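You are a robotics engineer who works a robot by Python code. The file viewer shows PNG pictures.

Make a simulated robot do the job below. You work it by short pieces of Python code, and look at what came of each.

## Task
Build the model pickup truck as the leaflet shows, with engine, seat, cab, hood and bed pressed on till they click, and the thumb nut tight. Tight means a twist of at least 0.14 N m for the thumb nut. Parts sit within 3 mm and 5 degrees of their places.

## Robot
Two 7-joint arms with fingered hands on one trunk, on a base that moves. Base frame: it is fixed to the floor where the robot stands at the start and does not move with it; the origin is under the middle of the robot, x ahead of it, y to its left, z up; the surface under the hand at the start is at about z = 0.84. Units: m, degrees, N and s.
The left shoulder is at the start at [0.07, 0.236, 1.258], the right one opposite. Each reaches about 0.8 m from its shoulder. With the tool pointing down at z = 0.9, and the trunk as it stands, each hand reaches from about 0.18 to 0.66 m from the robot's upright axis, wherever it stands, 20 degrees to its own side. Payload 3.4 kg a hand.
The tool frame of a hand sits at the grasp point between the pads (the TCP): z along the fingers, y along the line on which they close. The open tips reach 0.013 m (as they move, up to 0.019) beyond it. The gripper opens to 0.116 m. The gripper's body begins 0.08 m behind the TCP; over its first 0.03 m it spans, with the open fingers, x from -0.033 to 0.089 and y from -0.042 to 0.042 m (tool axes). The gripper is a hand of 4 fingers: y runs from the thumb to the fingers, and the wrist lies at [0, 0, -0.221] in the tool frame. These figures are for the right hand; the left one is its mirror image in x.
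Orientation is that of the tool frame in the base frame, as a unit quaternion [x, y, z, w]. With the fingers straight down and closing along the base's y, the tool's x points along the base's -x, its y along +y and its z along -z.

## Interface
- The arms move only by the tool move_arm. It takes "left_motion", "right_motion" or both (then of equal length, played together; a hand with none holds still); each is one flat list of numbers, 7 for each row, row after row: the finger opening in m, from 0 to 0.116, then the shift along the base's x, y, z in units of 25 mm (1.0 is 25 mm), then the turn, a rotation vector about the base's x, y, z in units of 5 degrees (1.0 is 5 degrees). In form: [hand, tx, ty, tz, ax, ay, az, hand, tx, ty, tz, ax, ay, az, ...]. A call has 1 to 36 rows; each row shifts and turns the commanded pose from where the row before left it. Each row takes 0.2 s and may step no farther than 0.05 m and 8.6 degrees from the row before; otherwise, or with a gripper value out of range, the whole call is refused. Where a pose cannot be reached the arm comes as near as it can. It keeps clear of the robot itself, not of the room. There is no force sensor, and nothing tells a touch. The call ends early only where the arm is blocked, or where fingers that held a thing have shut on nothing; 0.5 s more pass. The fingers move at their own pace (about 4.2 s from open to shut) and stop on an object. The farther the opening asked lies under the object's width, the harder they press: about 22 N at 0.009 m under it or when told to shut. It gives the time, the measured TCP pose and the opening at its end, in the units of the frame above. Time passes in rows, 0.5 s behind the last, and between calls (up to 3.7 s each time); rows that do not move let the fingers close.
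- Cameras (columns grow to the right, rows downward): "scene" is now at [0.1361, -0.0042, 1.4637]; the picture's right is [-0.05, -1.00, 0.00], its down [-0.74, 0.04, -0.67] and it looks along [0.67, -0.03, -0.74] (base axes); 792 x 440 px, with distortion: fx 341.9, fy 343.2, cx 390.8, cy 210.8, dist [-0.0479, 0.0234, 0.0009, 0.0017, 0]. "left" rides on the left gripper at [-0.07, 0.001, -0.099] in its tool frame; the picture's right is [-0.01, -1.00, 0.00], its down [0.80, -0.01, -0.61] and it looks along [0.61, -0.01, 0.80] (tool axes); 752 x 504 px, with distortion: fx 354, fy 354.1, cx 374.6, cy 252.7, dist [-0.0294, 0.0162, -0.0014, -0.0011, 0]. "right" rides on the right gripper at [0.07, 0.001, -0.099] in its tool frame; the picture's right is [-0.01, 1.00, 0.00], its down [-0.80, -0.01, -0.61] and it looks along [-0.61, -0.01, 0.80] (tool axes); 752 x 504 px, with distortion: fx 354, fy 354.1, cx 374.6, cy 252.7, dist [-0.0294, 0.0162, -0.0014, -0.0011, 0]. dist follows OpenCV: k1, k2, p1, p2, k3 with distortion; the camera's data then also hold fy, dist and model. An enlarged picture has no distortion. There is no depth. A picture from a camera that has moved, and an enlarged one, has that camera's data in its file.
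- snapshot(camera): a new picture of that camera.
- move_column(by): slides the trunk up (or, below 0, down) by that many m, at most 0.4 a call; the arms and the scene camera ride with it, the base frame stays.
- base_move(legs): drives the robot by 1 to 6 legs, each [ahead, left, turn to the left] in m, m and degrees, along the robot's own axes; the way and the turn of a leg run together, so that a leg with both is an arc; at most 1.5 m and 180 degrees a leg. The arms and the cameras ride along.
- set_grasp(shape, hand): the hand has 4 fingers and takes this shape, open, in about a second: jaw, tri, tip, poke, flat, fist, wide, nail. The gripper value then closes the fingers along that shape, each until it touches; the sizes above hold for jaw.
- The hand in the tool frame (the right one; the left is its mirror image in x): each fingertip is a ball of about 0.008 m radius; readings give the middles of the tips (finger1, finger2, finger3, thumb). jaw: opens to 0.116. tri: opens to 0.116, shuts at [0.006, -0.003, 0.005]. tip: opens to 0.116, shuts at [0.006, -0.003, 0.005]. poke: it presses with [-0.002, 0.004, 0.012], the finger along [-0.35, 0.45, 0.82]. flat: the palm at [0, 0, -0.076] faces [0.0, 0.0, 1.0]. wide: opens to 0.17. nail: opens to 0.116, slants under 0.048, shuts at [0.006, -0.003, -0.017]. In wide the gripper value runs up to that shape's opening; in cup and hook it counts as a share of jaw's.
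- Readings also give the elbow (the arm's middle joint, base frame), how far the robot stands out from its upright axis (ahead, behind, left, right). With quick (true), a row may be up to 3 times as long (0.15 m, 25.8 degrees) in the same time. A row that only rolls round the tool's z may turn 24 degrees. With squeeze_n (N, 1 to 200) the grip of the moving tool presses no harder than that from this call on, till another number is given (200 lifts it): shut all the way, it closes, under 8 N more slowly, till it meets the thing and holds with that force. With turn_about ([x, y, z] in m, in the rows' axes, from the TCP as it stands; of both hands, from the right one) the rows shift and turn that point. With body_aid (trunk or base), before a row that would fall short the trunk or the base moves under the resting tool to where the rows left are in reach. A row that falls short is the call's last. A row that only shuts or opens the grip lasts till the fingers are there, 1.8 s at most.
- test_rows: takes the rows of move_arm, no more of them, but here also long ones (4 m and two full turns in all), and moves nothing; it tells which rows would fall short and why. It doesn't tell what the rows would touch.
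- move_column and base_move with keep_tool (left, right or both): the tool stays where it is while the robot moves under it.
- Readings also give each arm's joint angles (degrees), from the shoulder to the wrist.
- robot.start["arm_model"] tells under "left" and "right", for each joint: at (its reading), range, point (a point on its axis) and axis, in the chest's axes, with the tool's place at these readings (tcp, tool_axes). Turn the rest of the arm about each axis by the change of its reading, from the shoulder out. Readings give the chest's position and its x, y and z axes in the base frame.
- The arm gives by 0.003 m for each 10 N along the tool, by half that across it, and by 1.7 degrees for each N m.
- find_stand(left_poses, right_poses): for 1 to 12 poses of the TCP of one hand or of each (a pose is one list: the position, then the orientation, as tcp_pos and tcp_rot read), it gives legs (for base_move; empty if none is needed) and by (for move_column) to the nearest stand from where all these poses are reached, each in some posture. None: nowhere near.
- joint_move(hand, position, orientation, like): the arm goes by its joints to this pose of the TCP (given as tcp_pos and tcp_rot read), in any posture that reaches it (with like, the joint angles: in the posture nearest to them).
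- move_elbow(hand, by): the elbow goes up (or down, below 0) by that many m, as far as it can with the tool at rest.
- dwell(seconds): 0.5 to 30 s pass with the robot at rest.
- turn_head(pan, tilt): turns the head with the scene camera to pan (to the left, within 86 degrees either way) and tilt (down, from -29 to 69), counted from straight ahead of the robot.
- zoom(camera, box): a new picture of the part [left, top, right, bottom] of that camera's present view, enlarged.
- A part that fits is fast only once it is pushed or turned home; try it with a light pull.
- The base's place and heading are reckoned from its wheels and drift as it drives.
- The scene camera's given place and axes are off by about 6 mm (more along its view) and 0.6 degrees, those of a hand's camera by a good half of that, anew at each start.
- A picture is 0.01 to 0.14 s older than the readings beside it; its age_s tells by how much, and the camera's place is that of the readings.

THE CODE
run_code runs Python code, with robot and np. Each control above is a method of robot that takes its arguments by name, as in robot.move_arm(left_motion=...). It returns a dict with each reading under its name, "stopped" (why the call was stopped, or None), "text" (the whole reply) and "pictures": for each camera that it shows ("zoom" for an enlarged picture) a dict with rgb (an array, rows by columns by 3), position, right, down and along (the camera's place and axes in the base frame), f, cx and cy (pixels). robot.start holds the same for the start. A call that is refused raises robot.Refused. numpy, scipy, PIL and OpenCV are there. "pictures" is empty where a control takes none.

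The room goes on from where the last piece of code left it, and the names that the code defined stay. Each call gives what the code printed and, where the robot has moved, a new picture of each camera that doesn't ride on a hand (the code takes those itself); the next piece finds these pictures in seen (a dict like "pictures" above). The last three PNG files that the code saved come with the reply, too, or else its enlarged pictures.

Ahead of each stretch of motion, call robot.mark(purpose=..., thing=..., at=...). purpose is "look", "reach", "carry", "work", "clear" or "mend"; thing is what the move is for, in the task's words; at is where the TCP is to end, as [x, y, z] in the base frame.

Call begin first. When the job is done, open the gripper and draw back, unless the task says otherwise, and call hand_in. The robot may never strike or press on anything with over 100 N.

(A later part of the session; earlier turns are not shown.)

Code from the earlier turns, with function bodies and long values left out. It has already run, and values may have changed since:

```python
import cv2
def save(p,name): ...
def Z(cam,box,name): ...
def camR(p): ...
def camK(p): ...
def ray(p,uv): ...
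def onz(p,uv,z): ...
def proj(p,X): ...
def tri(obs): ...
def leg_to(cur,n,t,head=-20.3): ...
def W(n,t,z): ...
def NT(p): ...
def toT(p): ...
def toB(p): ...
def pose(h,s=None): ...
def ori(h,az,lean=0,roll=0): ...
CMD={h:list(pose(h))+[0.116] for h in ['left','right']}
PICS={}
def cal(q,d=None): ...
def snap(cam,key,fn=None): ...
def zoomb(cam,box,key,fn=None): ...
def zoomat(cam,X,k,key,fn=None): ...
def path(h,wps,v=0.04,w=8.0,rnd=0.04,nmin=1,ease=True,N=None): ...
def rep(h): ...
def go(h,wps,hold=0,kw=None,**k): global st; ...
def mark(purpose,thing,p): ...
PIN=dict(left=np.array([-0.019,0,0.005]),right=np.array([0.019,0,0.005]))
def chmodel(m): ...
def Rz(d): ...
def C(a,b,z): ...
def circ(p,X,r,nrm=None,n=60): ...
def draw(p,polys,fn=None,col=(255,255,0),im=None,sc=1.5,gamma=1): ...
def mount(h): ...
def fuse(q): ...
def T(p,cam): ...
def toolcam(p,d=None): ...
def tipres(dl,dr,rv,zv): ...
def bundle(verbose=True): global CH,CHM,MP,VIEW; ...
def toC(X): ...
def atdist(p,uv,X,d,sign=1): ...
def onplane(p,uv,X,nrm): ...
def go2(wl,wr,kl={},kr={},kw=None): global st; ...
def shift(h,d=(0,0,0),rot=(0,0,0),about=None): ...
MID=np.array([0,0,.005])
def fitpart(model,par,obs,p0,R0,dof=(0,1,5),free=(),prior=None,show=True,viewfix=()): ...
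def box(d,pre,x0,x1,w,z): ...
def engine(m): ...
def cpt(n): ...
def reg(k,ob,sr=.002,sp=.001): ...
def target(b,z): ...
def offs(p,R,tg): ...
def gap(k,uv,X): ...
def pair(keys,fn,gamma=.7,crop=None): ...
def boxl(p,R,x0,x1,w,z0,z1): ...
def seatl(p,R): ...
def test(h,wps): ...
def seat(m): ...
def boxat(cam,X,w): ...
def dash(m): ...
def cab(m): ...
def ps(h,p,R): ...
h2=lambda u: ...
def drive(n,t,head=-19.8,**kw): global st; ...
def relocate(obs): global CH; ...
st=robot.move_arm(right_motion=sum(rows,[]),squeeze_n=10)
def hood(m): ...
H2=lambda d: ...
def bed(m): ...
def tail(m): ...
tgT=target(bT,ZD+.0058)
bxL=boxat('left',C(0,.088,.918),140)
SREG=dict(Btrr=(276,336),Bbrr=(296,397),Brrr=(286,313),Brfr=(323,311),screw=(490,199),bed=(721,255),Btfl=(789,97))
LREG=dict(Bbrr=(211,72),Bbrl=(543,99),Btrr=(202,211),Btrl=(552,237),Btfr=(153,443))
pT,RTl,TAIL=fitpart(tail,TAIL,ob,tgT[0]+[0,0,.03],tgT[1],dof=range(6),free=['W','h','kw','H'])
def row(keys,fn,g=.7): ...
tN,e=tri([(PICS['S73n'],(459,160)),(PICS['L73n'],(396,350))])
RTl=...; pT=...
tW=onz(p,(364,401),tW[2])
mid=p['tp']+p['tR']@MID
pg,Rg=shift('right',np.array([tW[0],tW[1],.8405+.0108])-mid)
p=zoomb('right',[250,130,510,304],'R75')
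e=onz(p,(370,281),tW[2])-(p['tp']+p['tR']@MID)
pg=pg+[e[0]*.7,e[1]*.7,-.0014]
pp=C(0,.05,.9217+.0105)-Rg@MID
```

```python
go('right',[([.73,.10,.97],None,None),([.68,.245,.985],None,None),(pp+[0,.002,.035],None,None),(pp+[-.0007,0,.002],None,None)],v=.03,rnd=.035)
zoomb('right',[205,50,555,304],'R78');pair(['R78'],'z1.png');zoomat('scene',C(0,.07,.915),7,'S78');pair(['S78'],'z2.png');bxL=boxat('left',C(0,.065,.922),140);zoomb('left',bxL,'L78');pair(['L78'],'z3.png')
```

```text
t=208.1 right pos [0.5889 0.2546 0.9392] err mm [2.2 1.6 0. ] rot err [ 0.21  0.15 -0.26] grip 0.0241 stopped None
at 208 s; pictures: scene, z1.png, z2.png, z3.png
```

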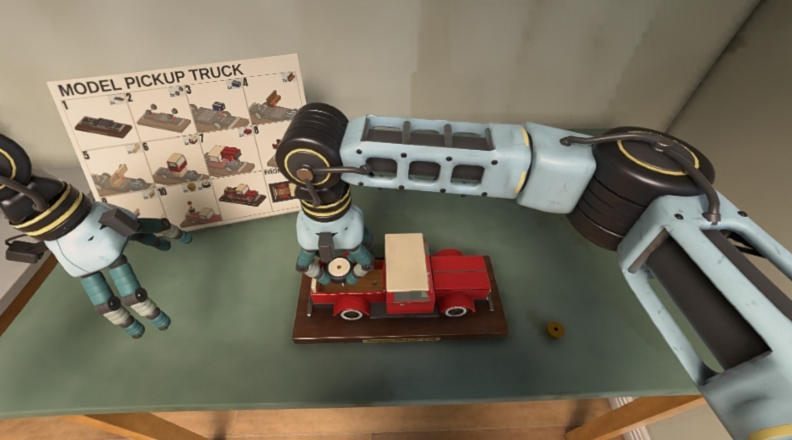

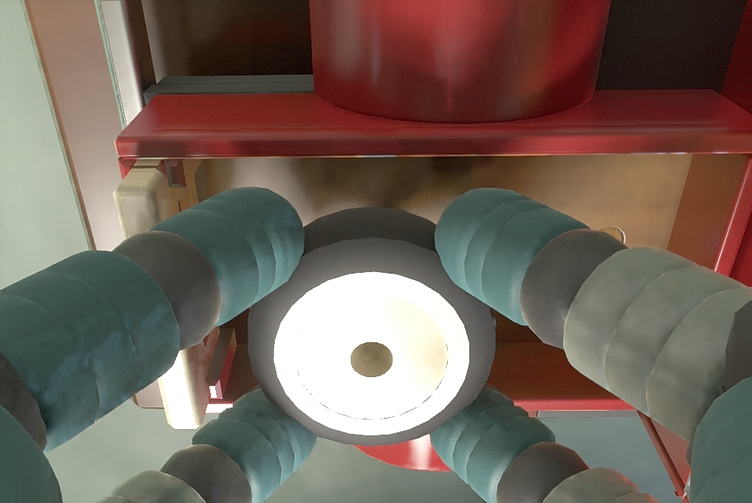

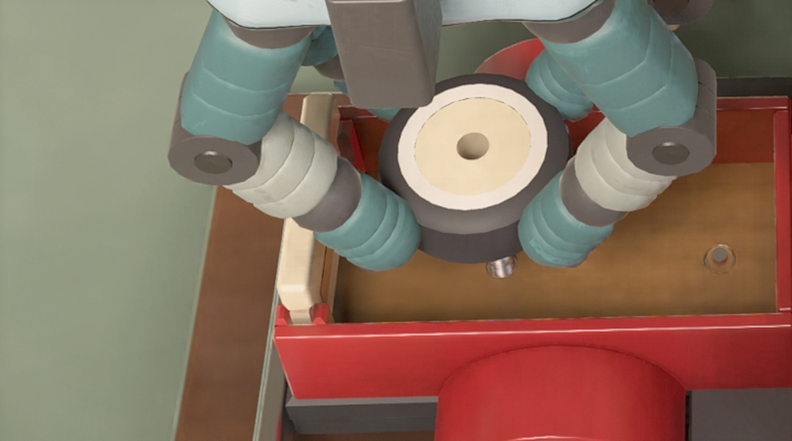

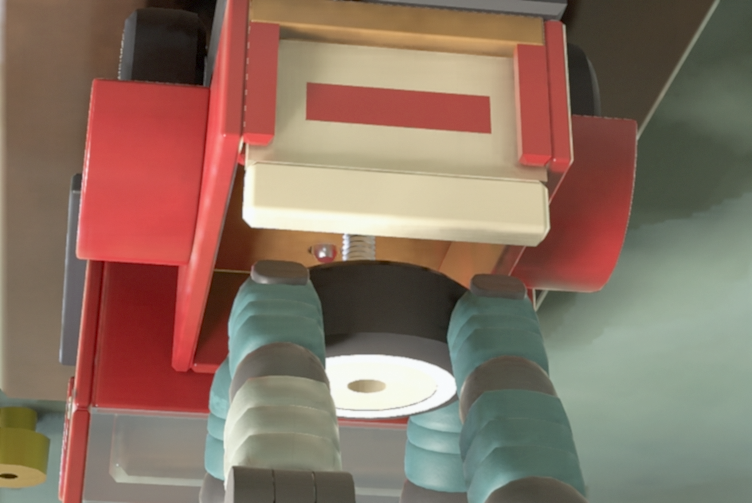

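```python
SC,e=tri([(PICS['S74'],(486,200)),(PICS['L74'],(337,362))]);print('screw',toC(SC),e)
zoomb('left',boxat('left',C(0,.088,.918),140),'L78r');print(PICS['L78r']['cx'],PICS['L74']['cx'],PICS['L78r']['cy'],PICS['L74']['cy'])
def like(k,ref,pts,w=14):
    # carry chassis points from a registered picture over by template matching
    out={};a=cv2.cvtColor(PICS[ref]['rgb'],cv2.COLOR_RGB2GRAY).astype(np.float32);b=cv2.cvtColor(PICS[k]['rgb'],cv2.COLOR_RGB2GRAY).astype(np.float32)
    for n,uv in pts.items():
        g=(np.array(uv)-[PICS[ref]['cx'],PICS[ref]['cy']])/PICS[ref]['f']*PICS[k]['f']+[PICS[k]['cx'],PICS[k]['cy']]
        if not(w<g[0]<b.shape[1]-w and w<g[1]<b.shape[0]-w): continue
        t=cv2.getRectSubPix(a,(2*w+1,2*w+1),tuple(map(float,uv)));s=cv2.getRectSubPix(b,(2*w+21,2*w+21),tuple(map(float,g)))
        m=cv2.resize(cv2.matchTemplate(s,t,cv2.TM_CCOEFF_NORMED),None,fx=5,fy=5,interpolation=cv2.INTER_CUBIC);_,sc,_,loc=cv2.minMaxLoc(m)
        if sc>.75: out[n]=tuple(g+(np.array(loc)+.5)/5-.5-10)
    return out
S74R={k:(u-3,v+1) for k,(u,v) in SREG.items() if k!='screw'}
def regl(k,ref,pts):
    o=like(k,ref,pts);o={n:tuple(np.array(v)-pts[n]+proj(PICS[ref],cpt(n))[0]) for n,v in o.items()};reg(k,o);return o
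print(regl('S78','S74',S74R).keys(),regl('L78','L74',LREG).keys())
X,e=tri([(PICS['S78'],(473,146)),(PICS['L78'],(366,386))]);print((X-SC)*1e3,e)
p=PICS['R78'];print((p['tp']+p['tR']@MID-SC)*1e3, (onz(p,(371,359),X[2])-SC)*1e3)
```

```text
screw [-0.0003  0.0502  0.9213] [0.0001028226566364863, 0.00010282265663642497]
362.7 362.7 -150.6 -150.6
S78 reg [ 0.2 -0.6 -0.9 -0.2  0.1 -0. ] rms 0.33 bed 0.9
L78 reg [ 0.9  0.7 -1.3  0.2 -0.6  0.8] rms 0.42 Btfr 0.6
dict_keys(['Btrr', 'Bbrr', 'Brrr', 'Brfr', 'bed']) dict_keys(['Bbrl', 'Btrr', 'Btrl', 'Btfr'])
[ 1.5113  1.2758 18.9977] [0.00011106626413216996, 0.00011106626413213946]
[ 1.2975  1.3911 13.8307] [ 1.1533  1.3158 18.9977]
at 208 s; pictures: 631_zoom.png
```

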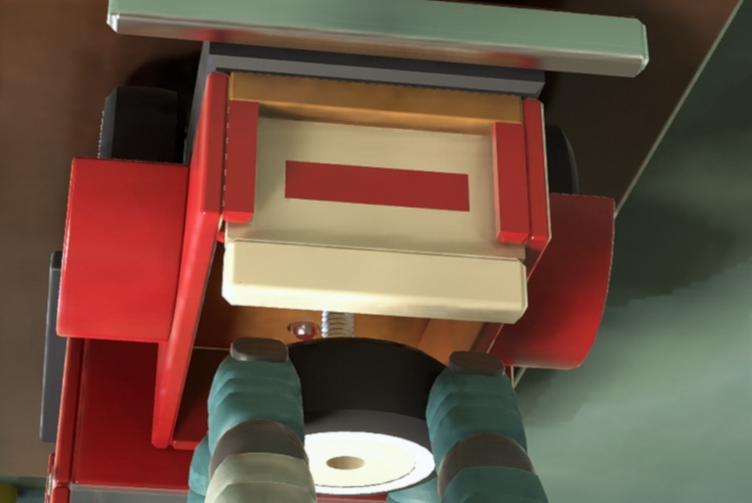

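```python
go('right',[(CMD['right'][0]+[-.0013,-.0012,-.0028],None,None)],v=.0017,ease=False)
zoomat('scene',C(0,.07,.915),7,'S79');zoomb('left',bxL,'L79');row(['S79','L79'],'z1.png')
def track(k,ref,uv,guess,w=26,sr=30):
    a=cv2.cvtColor(PICS[ref]['rgb'],cv2.COLOR_RGB2GRAY).astype(np.float32);b=cv2.cvtColor(PICS[k]['rgb'],cv2.COLOR_RGB2GRAY).astype(np.float32);g=proj(PICS[k],guess)[0]
    t=cv2.getRectSubPix(a,(2*w+1,2*w+1),tuple(map(float,uv)));s=cv2.getRectSubPix(b,(2*w+2*sr+1,)*2,tuple(map(float,g)))
    m=cv2.resize(cv2.matchTemplate(s,t,cv2.TM_CCOEFF_NORMED),None,fx=5,fy=5,interpolation=cv2.INTER_CUBIC);_,sc,_,loc=cv2.minMaxLoc(m);print('score',round(sc,2),end=' ')
    return tuple(g+(np.array(loc)+.5)/5-.5-sr)
def wheel(i,guess):
    regl(f'S{i}','S74',S74R);regl(f'L{i}','L74',LREG)
    X,e=tri([(PICS[f'S{i}'],track(f'S{i}','S78',(473,146),guess)),(PICS[f'L{i}'],track(f'L{i}','L78',(366,386),guess))]);print((X-SC)*1e3,e);return X
X=wheel(79,SC+[0,0,.016])
if np.linalg.norm((X-SC)[:2])<.0013:
    P=CMD['right'][0]-np.r_[(X-SC)[:2]*.7,.0003]
    go('right',[(P,None,None),(P+[0,0,-.0065],None,None)],v=.0012,rnd=.0002,ease=False)
    zoomat('scene',C(0,.07,.915),7,'S80');zoomb('left',bxL,'L80');row(['S80','L80'],'z2.png');X=wheel(80,SC+[0,0,.010]);zoomb('right',[205,50,555,304],'R80');row(['R78','R80'],'z3.png')
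```

```text
t=208.9 right pos [0.5857 0.2518 0.9389] err mm [ 0.3 -0.   2.5] rot err [ 0.21  0.15 -0.26] grip 0.0241 stopped None
S79 reg [ 0.1 -0.8 -1.2 -0.2  0.1 -0.1] rms 0.42 bed 1.1
L79 reg [ 0.9  0.6 -1.3  0.1 -0.5  0.8] rms 0.42 Btfr 0.7
score 1.0 score 1.0 [-1.0991 -0.4711 16.5455] [6.24228152919571e-05, 6.242281529182181e-05]
t=210.7 right pos [0.5872 0.2515 0.93  ] err mm [ 1.1 -0.7  0.4] rot err [ 0.21  0.15 -0.26] grip 0.0241 stopped None
S80 reg [ 0.1 -0.8 -1.2 -0.2  0.1 -0.1] rms 0.41 bed 1.1
L80 reg [ 0.9  0.7 -1.3  0.1 -0.6  0.8] rms 0.4 Btfr 0.8
score 1.0 score 0.99 [ 0.0851 -0.7314  9.6202] [6.832181958570861e-05, 6.832181958590047e-05]
at 211 s; pictures: scene, z1.png, z2.png, z3.png
```

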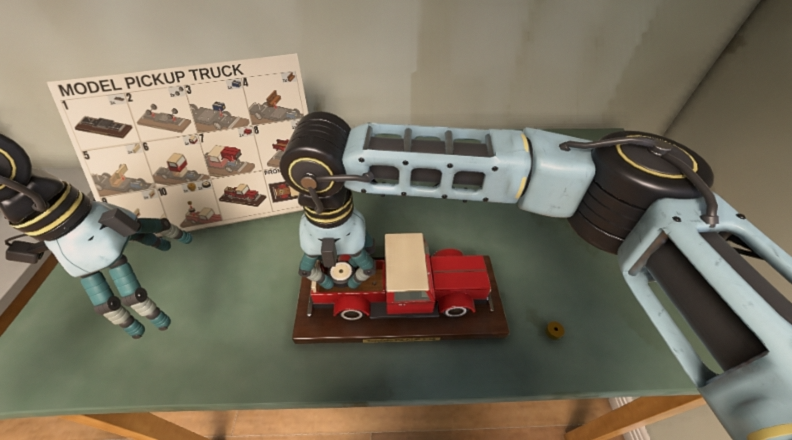

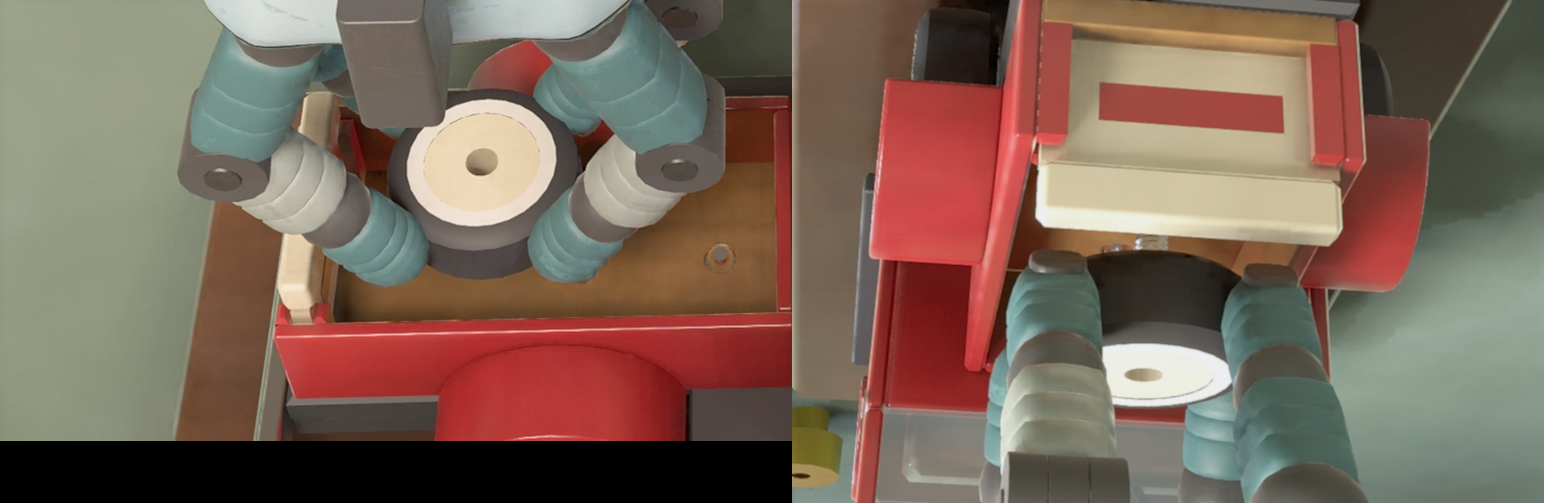

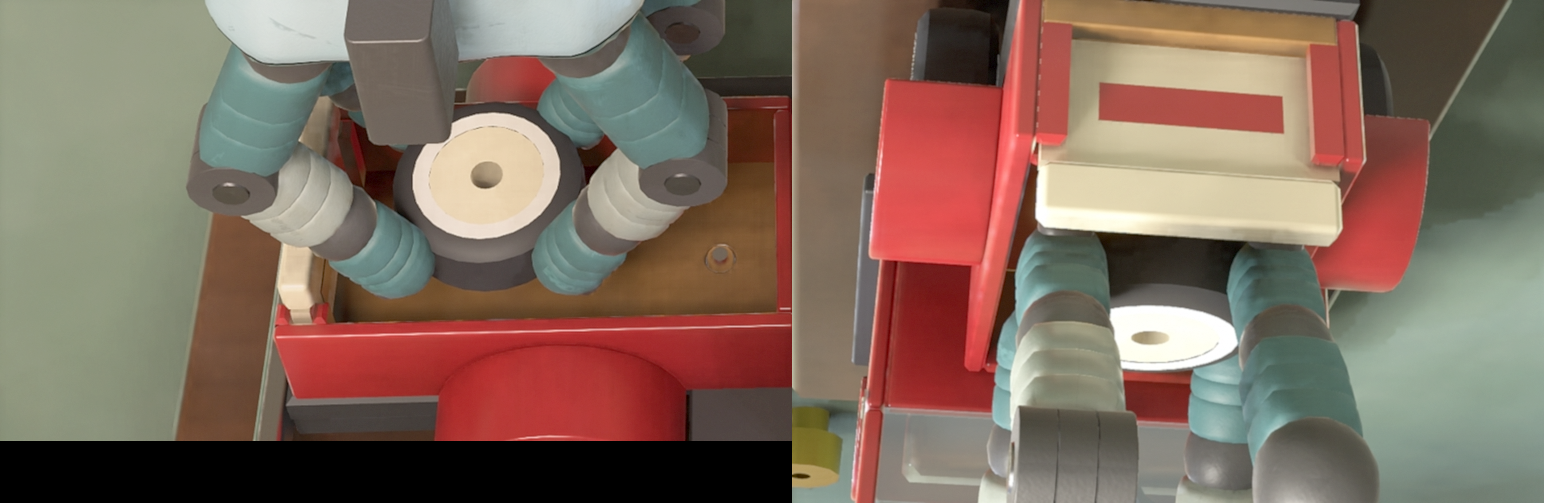

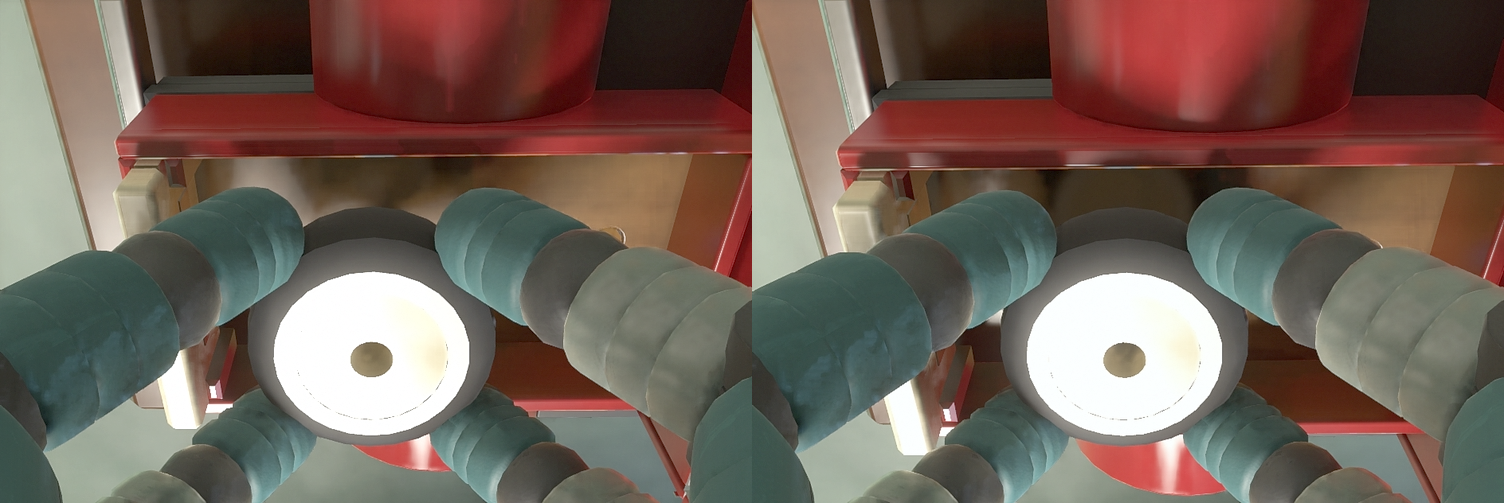

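```python
go('right',[(CMD['right'][0]+[0,.0003,-.006],None,None)],v=.0015,ease=False)
zoomat('scene',C(0,.07,.915),7,'S81');zoomb('left',bxL,'L81');row(['S81','L81'],'z1.png');X=wheel(81,SC+[0,0,.004])
mark('clear','spare wheel',CMD['right'][0]+[0,0,.06])
go('right',[(None,None,0.029)],hold=1,kw=dict(squeeze_n=200))
zoomat('scene',C(0,.07,.915),7,'S82');zoomb('left',bxL,'L82');row(['S82','L82'],'z2.png');zoomb('right',[205,50,555,304],'R82');row(['R82'],'z3.png')
```

```text
t=212.0 right pos [0.5872 0.2528 0.926 ] err mm [1.  0.3 2.4] rot err [ 0.21  0.15 -0.26] grip 0.0241 stopped None
S81 reg [-0.2 -0.5 -0.  -0.2  0.1 -0.1] rms 0.15 Brfr 0.2
L81 reg [ 0.8  0.8 -1.3  0.1 -0.5  0.8] rms 0.43 Btfr 0.8
score 0.98 score 0.97 [ 0.1512 -0.3425  4.0031] [1.0035418066518437e-05, 1.0035418066648484e-05]
t=212.8 right pos [0.5872 0.2528 0.926 ] err mm [1.  0.3 2.4] rot err [ 0.21  0.15 -0.26] grip 0.0285 stopped None
at 214 s; pictures: scene, z1.png, z2.png, z3.png
```

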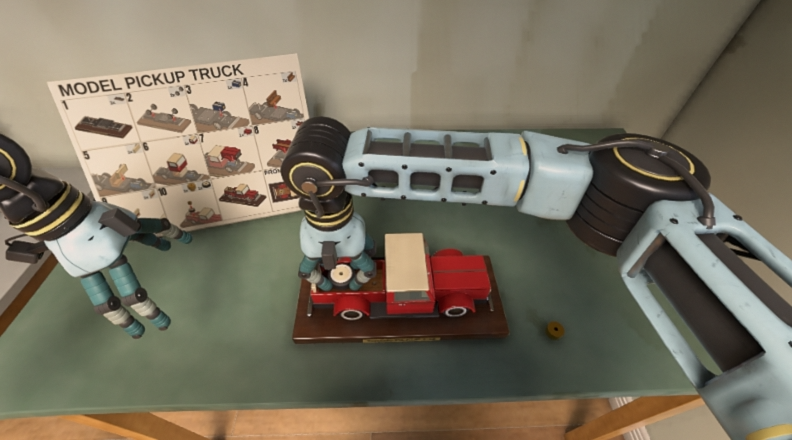

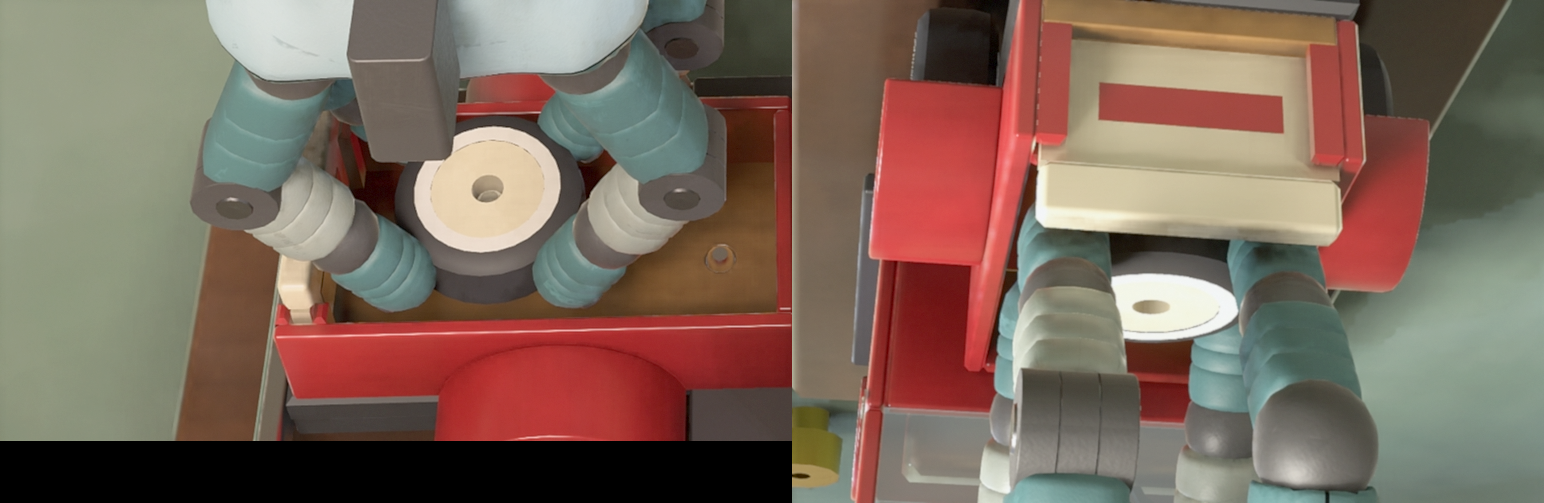

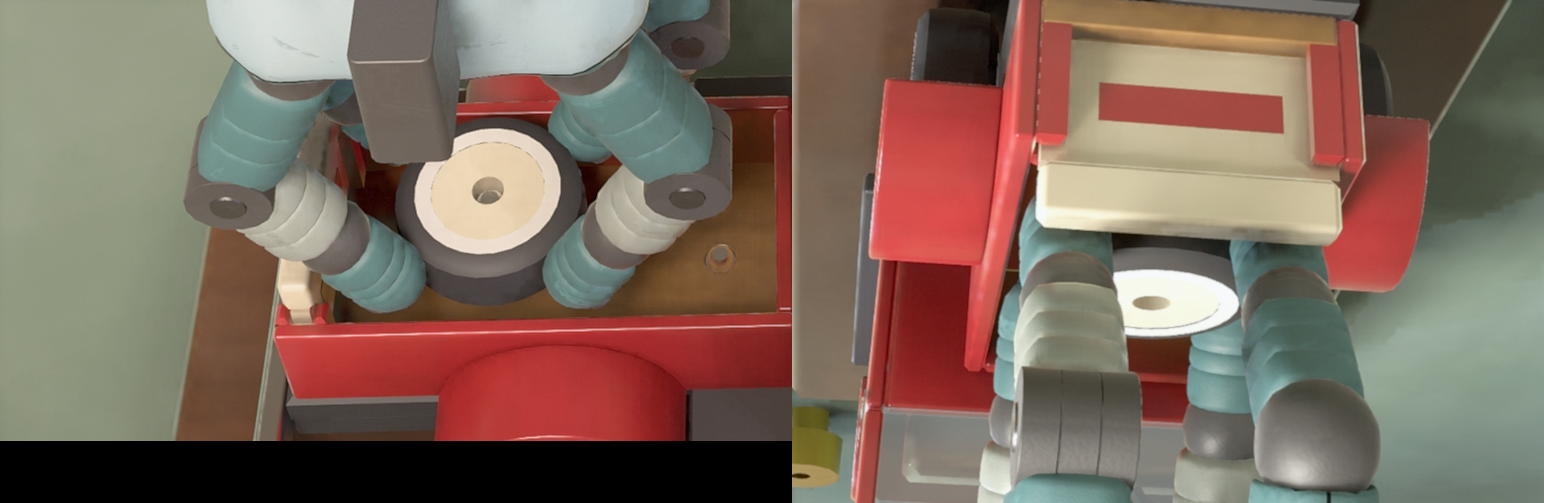

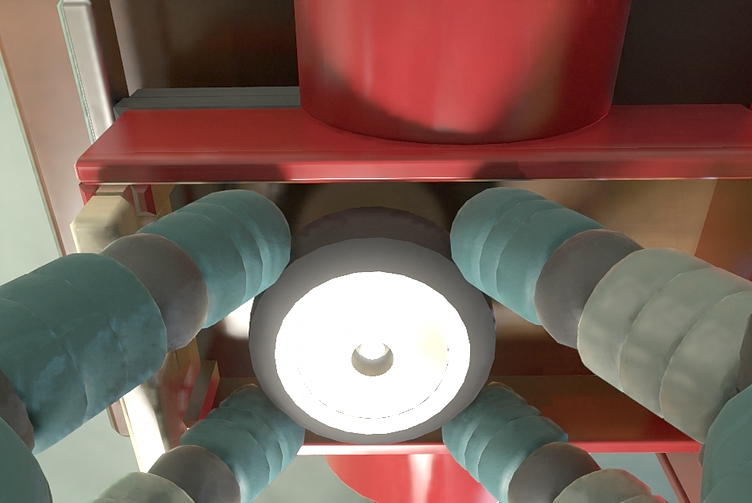

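```python
import inspect
print(pose('right')[0], CMD['right'][0], CMD['right'][2])
print(st['text'][:1500])
zoomat('scene',C(0,.06,.915),7,'S200')
zoomb('left',bxL,'L200')
snap('right','R200')
pair(['S200','L200'],'z1.png')
row(['R200'],'z2.png')
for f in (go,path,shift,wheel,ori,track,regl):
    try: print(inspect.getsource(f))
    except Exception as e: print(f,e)
```

```text
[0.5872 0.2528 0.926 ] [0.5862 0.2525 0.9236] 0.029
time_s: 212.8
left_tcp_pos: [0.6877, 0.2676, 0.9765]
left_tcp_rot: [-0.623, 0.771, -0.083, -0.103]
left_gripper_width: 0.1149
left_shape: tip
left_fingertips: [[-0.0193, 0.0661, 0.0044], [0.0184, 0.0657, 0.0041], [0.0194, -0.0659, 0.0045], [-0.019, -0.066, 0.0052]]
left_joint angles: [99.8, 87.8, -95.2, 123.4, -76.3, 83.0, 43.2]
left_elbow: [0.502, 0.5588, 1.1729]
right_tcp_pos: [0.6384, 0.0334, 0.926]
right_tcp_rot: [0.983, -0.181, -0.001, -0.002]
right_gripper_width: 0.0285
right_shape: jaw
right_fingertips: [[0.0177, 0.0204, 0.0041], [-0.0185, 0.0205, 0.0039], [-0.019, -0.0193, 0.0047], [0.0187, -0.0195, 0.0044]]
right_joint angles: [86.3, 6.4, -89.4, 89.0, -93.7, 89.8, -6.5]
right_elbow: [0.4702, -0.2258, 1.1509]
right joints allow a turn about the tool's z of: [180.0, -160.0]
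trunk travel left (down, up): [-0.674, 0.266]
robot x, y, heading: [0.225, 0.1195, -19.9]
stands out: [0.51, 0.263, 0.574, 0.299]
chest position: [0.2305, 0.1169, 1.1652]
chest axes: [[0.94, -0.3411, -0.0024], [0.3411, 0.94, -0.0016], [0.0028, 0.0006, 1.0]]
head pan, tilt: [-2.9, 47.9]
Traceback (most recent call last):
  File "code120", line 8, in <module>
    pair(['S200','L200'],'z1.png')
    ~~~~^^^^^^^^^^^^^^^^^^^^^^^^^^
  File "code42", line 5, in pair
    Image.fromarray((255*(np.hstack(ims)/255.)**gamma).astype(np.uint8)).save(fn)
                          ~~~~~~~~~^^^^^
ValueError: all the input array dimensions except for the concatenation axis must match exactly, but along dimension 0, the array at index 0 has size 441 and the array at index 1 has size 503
at 216 s; pictures: 653_zoom.png, 654_zoom.png
```

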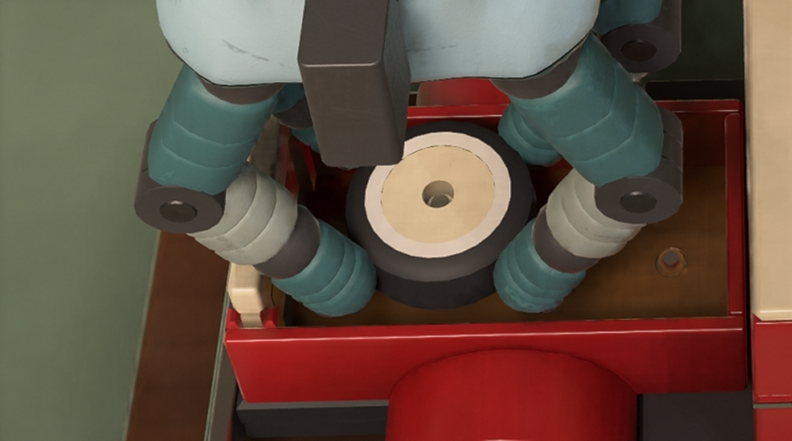

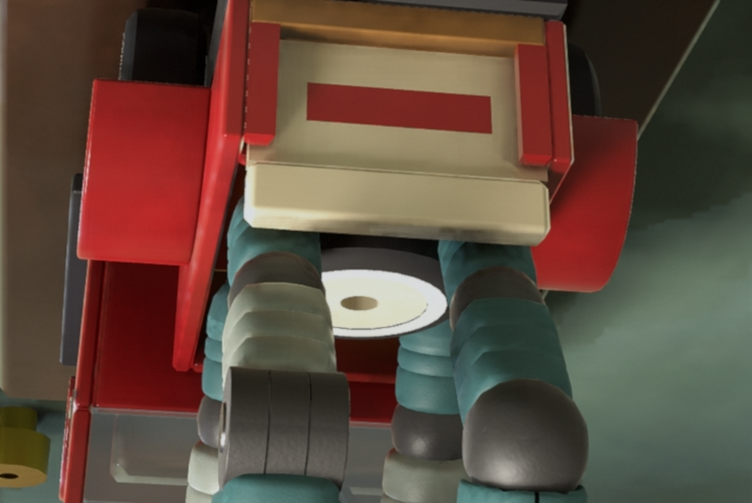

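```python
row(['R200'],'z1.png')
zoomat('scene',C(-0.015,.08,.925),14,'S201','z2.png')
```

```text
at 216 s; pictures: z1.png, z2.png
```

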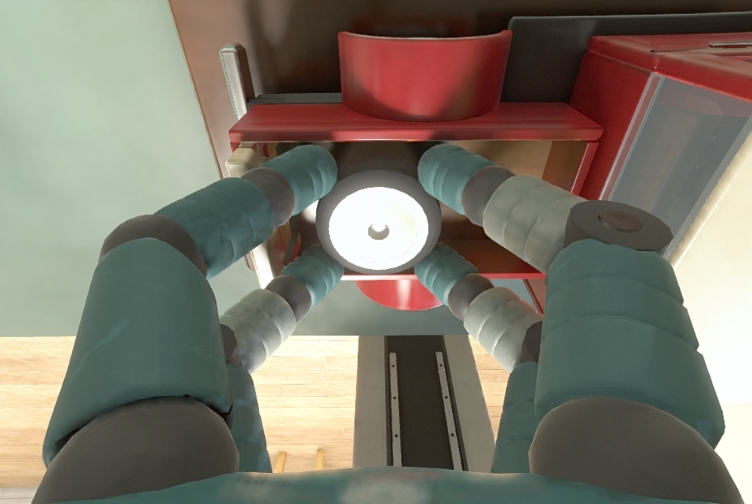

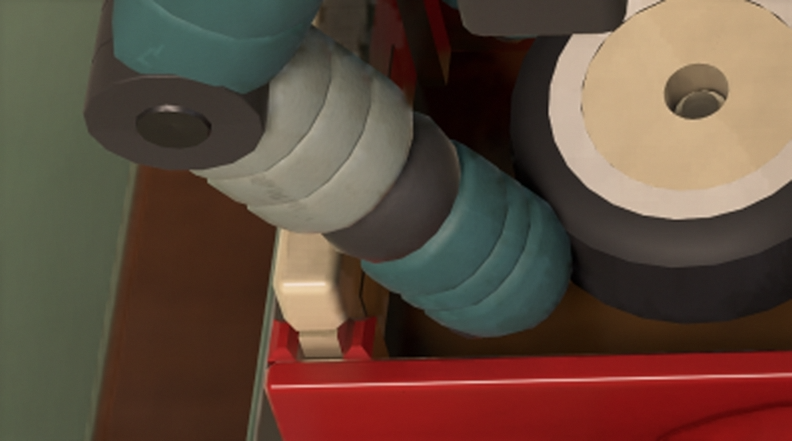

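```python
P,R=shift('right',(0,0,0.002))
mark('clear','spare wheel',P)
go('right',[(P,R,0.034)],hold=2)
print([l for l in st['text'].split('\n') if 'right_fing' in l or 'right_grip' in l])
zoomat('scene',C(0,.06,.915),7,'S202','z1.png')
zoomb('left',bxL,'L202','z2.png')
snap('right','R202','z3.png')
```

```text
t=216.7 right pos [0.5863 0.2523 0.9271] err mm [ 0.1 -0.2  1.5] rot err [ 0.21  0.15 -0.26] grip 0.0331 stopped None
['right_gripper_width: 0.0331', 'right_fingertips: [[0.0192, 0.0243, 0.0042], [-0.019, 0.0251, 0.0047], [-0.0187, -0.0251, 0.0048], [0.0193, -0.0246, 0.0056]]']
at 217 s; pictures: scene, z1.png, z2.png, z3.png
```

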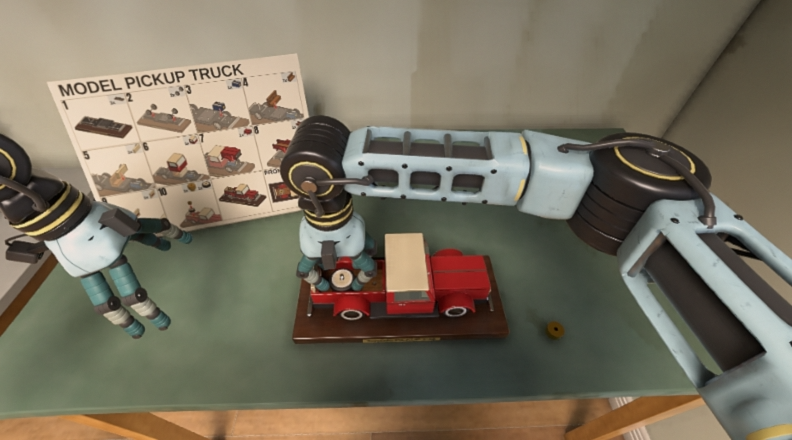

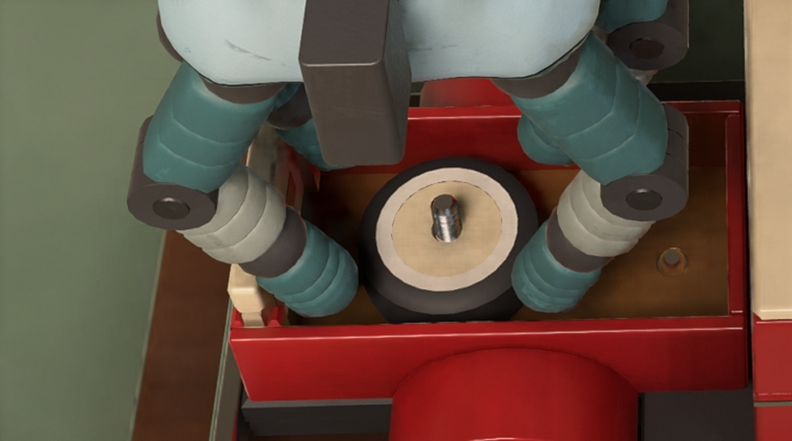

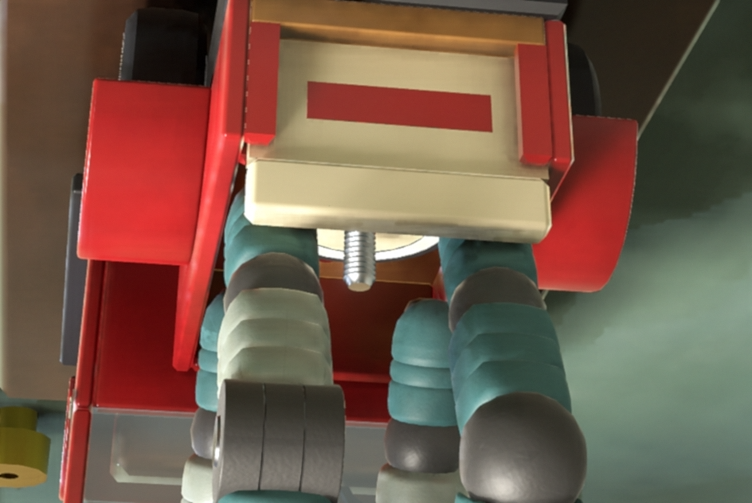

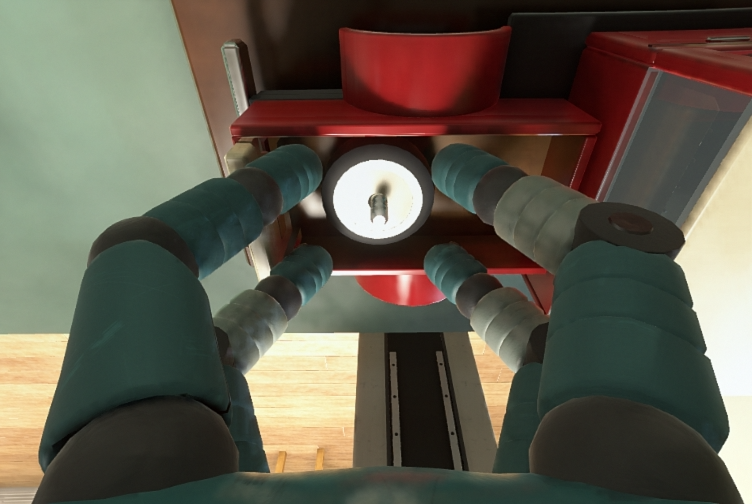

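```python
print(tN,SC,PIN,MID)
zoomat('scene',np.array(tN)-[0,0,.01],14,'S203','z1.png')
zoomat('left',np.array(tN)-[0,0,.01],12,'L203','z2.png')
zoomb('scene',[50,100,310,244],'S204','z3.png')
print(proj(PICS['S203'],tN),proj(PICS['L203'],tN))
```

```text
[ 0.5143 -0.078   0.8622] [0.5871 0.2532 0.9213] {'left': array([-0.019,  0.   ,  0.005]), 'right': array([0.019, 0.   , 0.005])} [0.    0.    0.005]
[[427.3744 182.6261]] [[365.5696 313.1607]]
at 217 s; pictures: z1.png, z2.png, z3.png
```

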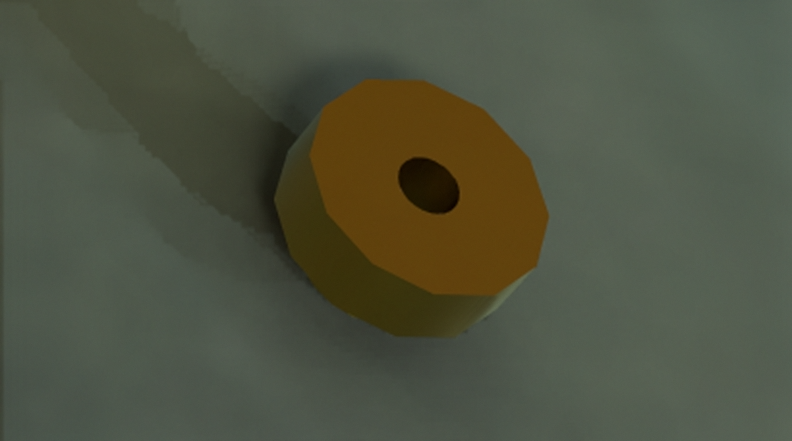

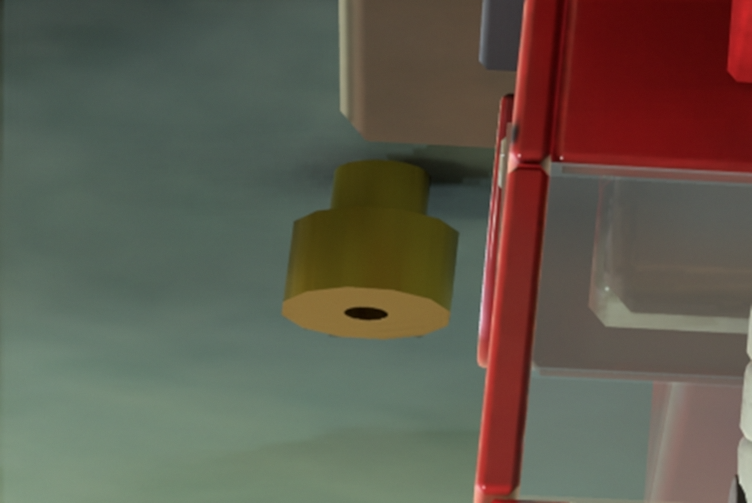

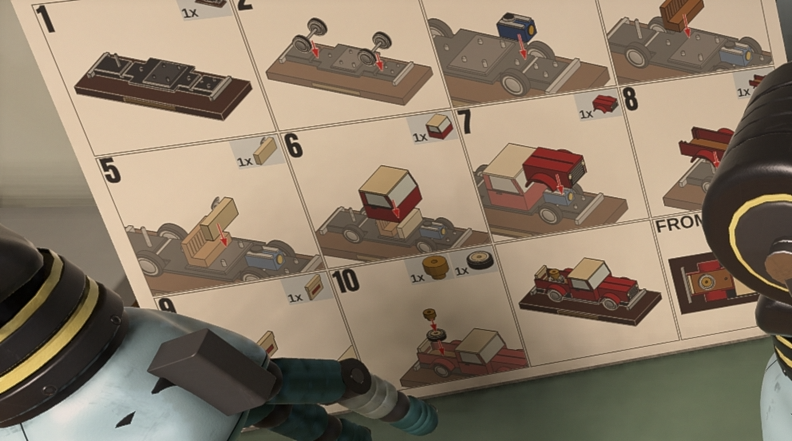

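```python
V=[(368,80),(421,80),(481,106),(529,157),(548,215),(536,266),(495,296),(434,294),(372,263),(326,212),(310,155),(325,106)]
X,e=tri([(PICS['S203'],(428.5,185)),(PICS['L203'],(366,313))]);print(X,e)
W=np.array([onz(PICS['S203'],v,X[2]) for v in V]);c=W.mean(0);d=W-c
print(c,np.hypot(d[:,0],d[:,1])*1e3,np.degrees(np.arctan2(d[:,1],d[:,0]))%30)
def nutpoly(p,T,ang,R=0.0125,hh=0.012,hn=0.010,rn=0.007,Rm=np.eye(3)):
    a=np.radians(ang+30*np.arange(13));ring=np.c_[np.cos(a),np.sin(a),0*a]*R
    z=Rm[:,2]
    return [T+ring@Rm.T,T+(ring-[0,0,hh])@Rm.T,circ(p,T,0.003,z),circ(p,T-z*(hh+hn),rn,z),circ(p,T-z*hh,rn,z)]
ang=np.mean(np.degrees(np.arctan2(d[:,1],d[:,0]))%30)
draw(PICS['L203'],nutpoly(PICS['L203'],X,ang),'z1.png',gamma=.7);draw(PICS['S203'],nutpoly(PICS['S203'],c,ang),'z2.png',gamma=.7)
am=robot.start['arm_model']['right'];print(am)
```

```text
[ 0.5143 -0.0782  0.862 ] [0.00014157183442155415, 0.0001415718344213331]
[ 0.5141 -0.0781  0.862 ] [12.8145 12.9029 13.0852 13.0189 12.9024 13.0203 13.2066 13.059  13.003
 13.0651 12.896  12.8786] [11.0027 13.3772 13.6206 12.5924 12.2022 11.8592 12.212  12.3412 12.055
 11.9952 12.1572 11.4136]
{'at': [-14.6, 138.92, 29.38, 127.97, -47.04, 67.8, 138.68], 'range': [[-66.0, 170.0], [-23.0, 147.0], [-147.0, 147.0], [2.0, 144.0], [-164.0, 164.0], [-115.0, 115.0], [-172.0, 172.0]], 'point': [[0.067, -0.1691, 0.0003], [0.067, -0.236, 0.0003], [0.0825, -0.29, 0.0601], [0.1451, -0.4052, 0.2026], [0.2251, -0.3459, 0.1844], [0.3516, -0.2023, 0.1071], [0.3518, -0.2023, 0.0521]], 'axis': [[0.0, -1.0, 0.0], [-0.9683, 0.0, 0.2499], [0.1883, -0.6571, 0.7299], [-0.3319, 0.6569, 0.677], [0.6128, 0.6958, -0.3746], [-0.751, 0.6603, -0.0023], [0.004, 0.0012, -1.0]], 'slides': [False, False, False, False, False, False, False], 'tcp': [0.3525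, -0.2021, -0.1144], 'tool_axes': [[-1.0, -0.0001, -0.004], [-0.0001, 1.0, 0.0012], [0.004, 0.0012, -1.0]]}
at 217 s; pictures: z1.png, z2.png
```

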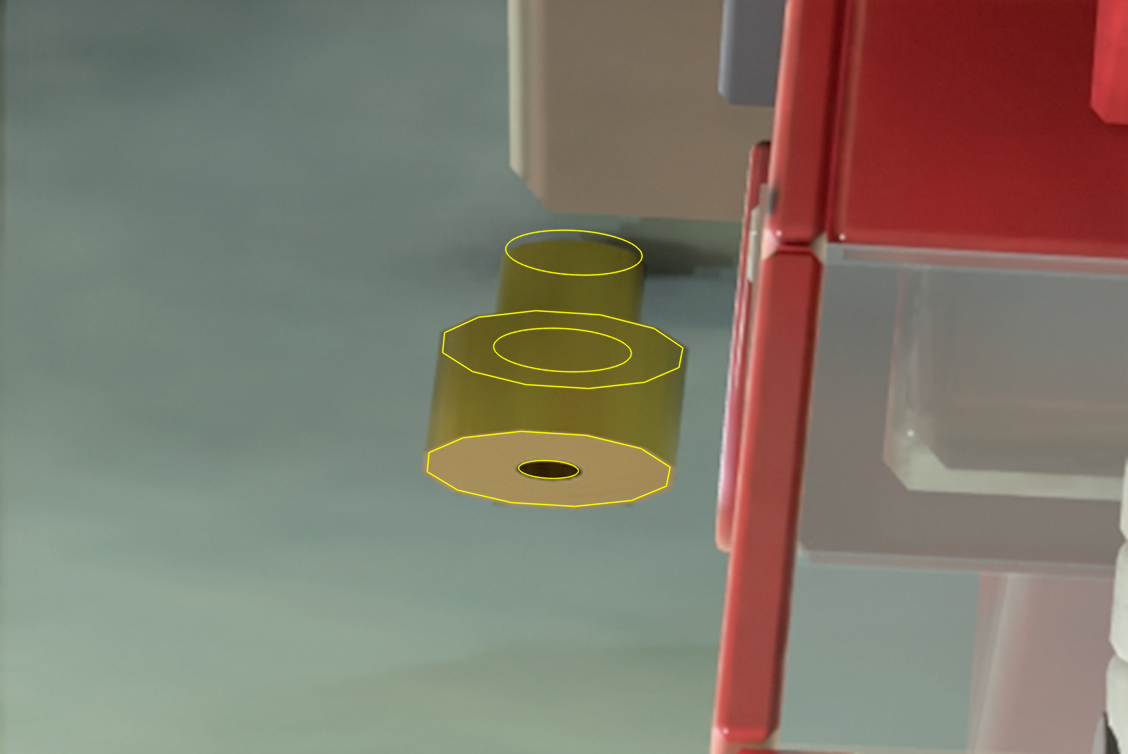

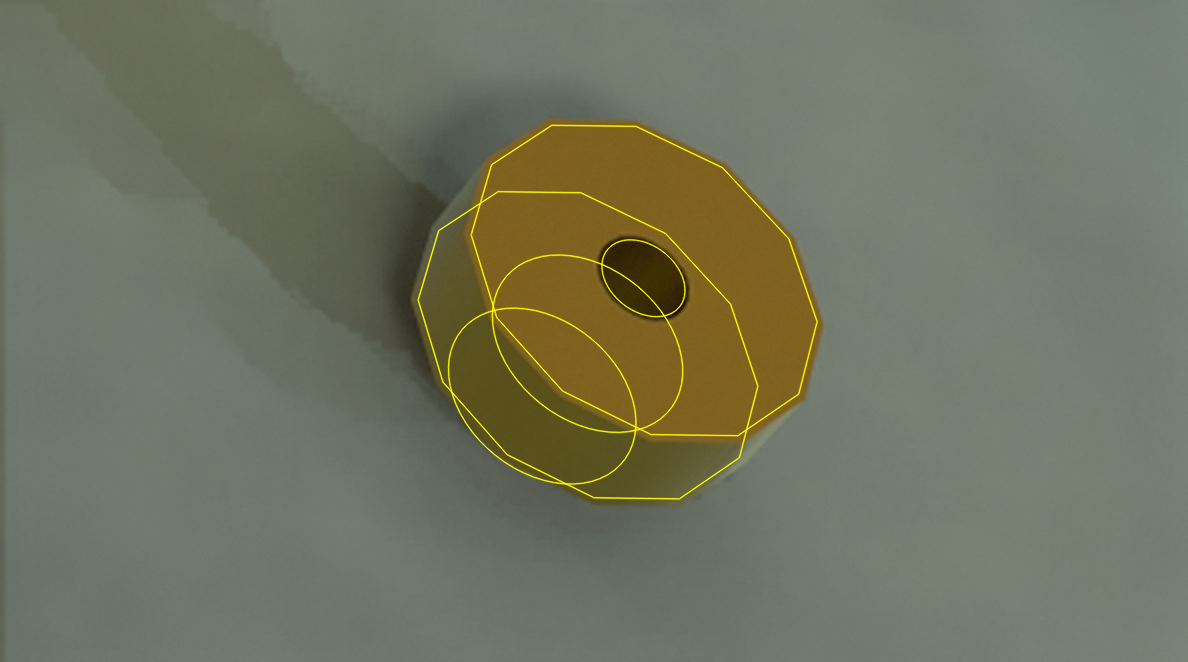

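```python
tN=np.array([0.5142,-0.0781,0.862])
def pinpose(pin,az,lean=15):
    R=ori('right',az,lean);return np.array(pin)-R@PIN['right'],R
gN=tN-[0,0,0.005]
P0=CMD['right'][0]
wp=[(P0+[0,0,.06],None,None),(*pinpose(gN+[0,0.05,.13],70),0.04),(*pinpose(gN+[0,0,.035],87.2),0.04),(*pinpose(gN,87.2),0.04),(*pinpose(gN+[0,0,.13],87.2),0.04),(*pinpose(SC+[0,0,.08],150),0.04)]
wp+=[(*pinpose(SC+[0,0,.016],a),0.04) for a in range(150,-181,-30)]
test('right',wp)
```

```text
every row is in reach
right fingertips at the last pose, as now bent (base frame): [[0.647, 0.056, 0.939], [0.682, 0.044, 0.948], [0.664, -0.003, 0.948], [0.63, 0.01, 0.938]]
at 217 s; pictures: scene
```

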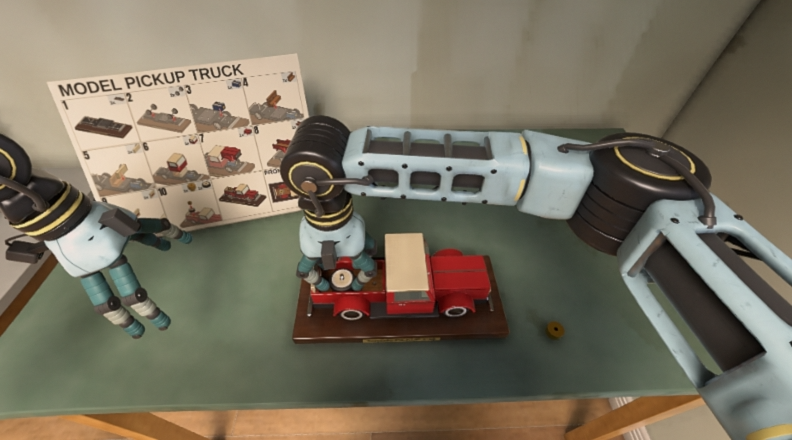

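```python
Pg,Rg=pinpose(gN,87.2)
mark('reach','thumb nut',Pg)
go('right',[(P0+[0,-0.002,.075],None,0.034),(*pinpose(gN+[0,0.02,.13],75),0.04),(*pinpose(gN+[0,0,.028],87.2),0.04)],hold=1,rnd=0.035)
snap('right','R205','z1.png')
zoomat('right',tN-[0,0,.005],4,'R206','z2.png')
zoomat('left',tN+[0,0,.005],6,'L205','z3.png')
print(proj(PICS['R206'],tN));print([l for l in st['text'].split('\n') if l.startswith('right')])
```

```text
t=220.9 right pos [ 0.5142 -0.0975  0.8958] err mm [ 0.8 -2.3  1.1] rot err [-0.02  0.52 -0.42] grip 0.0392 stopped None
[[375.7889 286.6579]]
['right_tcp_pos: [0.4484, -0.2698, 0.8958]', 'right_tcp_rot: [0.829, 0.544, -0.112, 0.068]', 'right_gripper_width: 0.0392', 'right_shape: jaw', 'right_fingertips: [[0.0185, 0.0273, 0.0033], [-0.0187, 0.0279, 0.0055], [-0.0193, -0.0279, 0.0051], [0.0188, -0.028, 0.0056]]', 'right_joint angles: [84.4, 71.7, -96.5, 134.2, -105.2, 96.6, -113.3]', 'right_elbow: [0.2314, -0.4025, 1.154]', "right joints allow a turn about the tool's z of: [280.0, -60.0]"]
at 221 s; pictures: scene, z1.png, z2.png, z3.png
```

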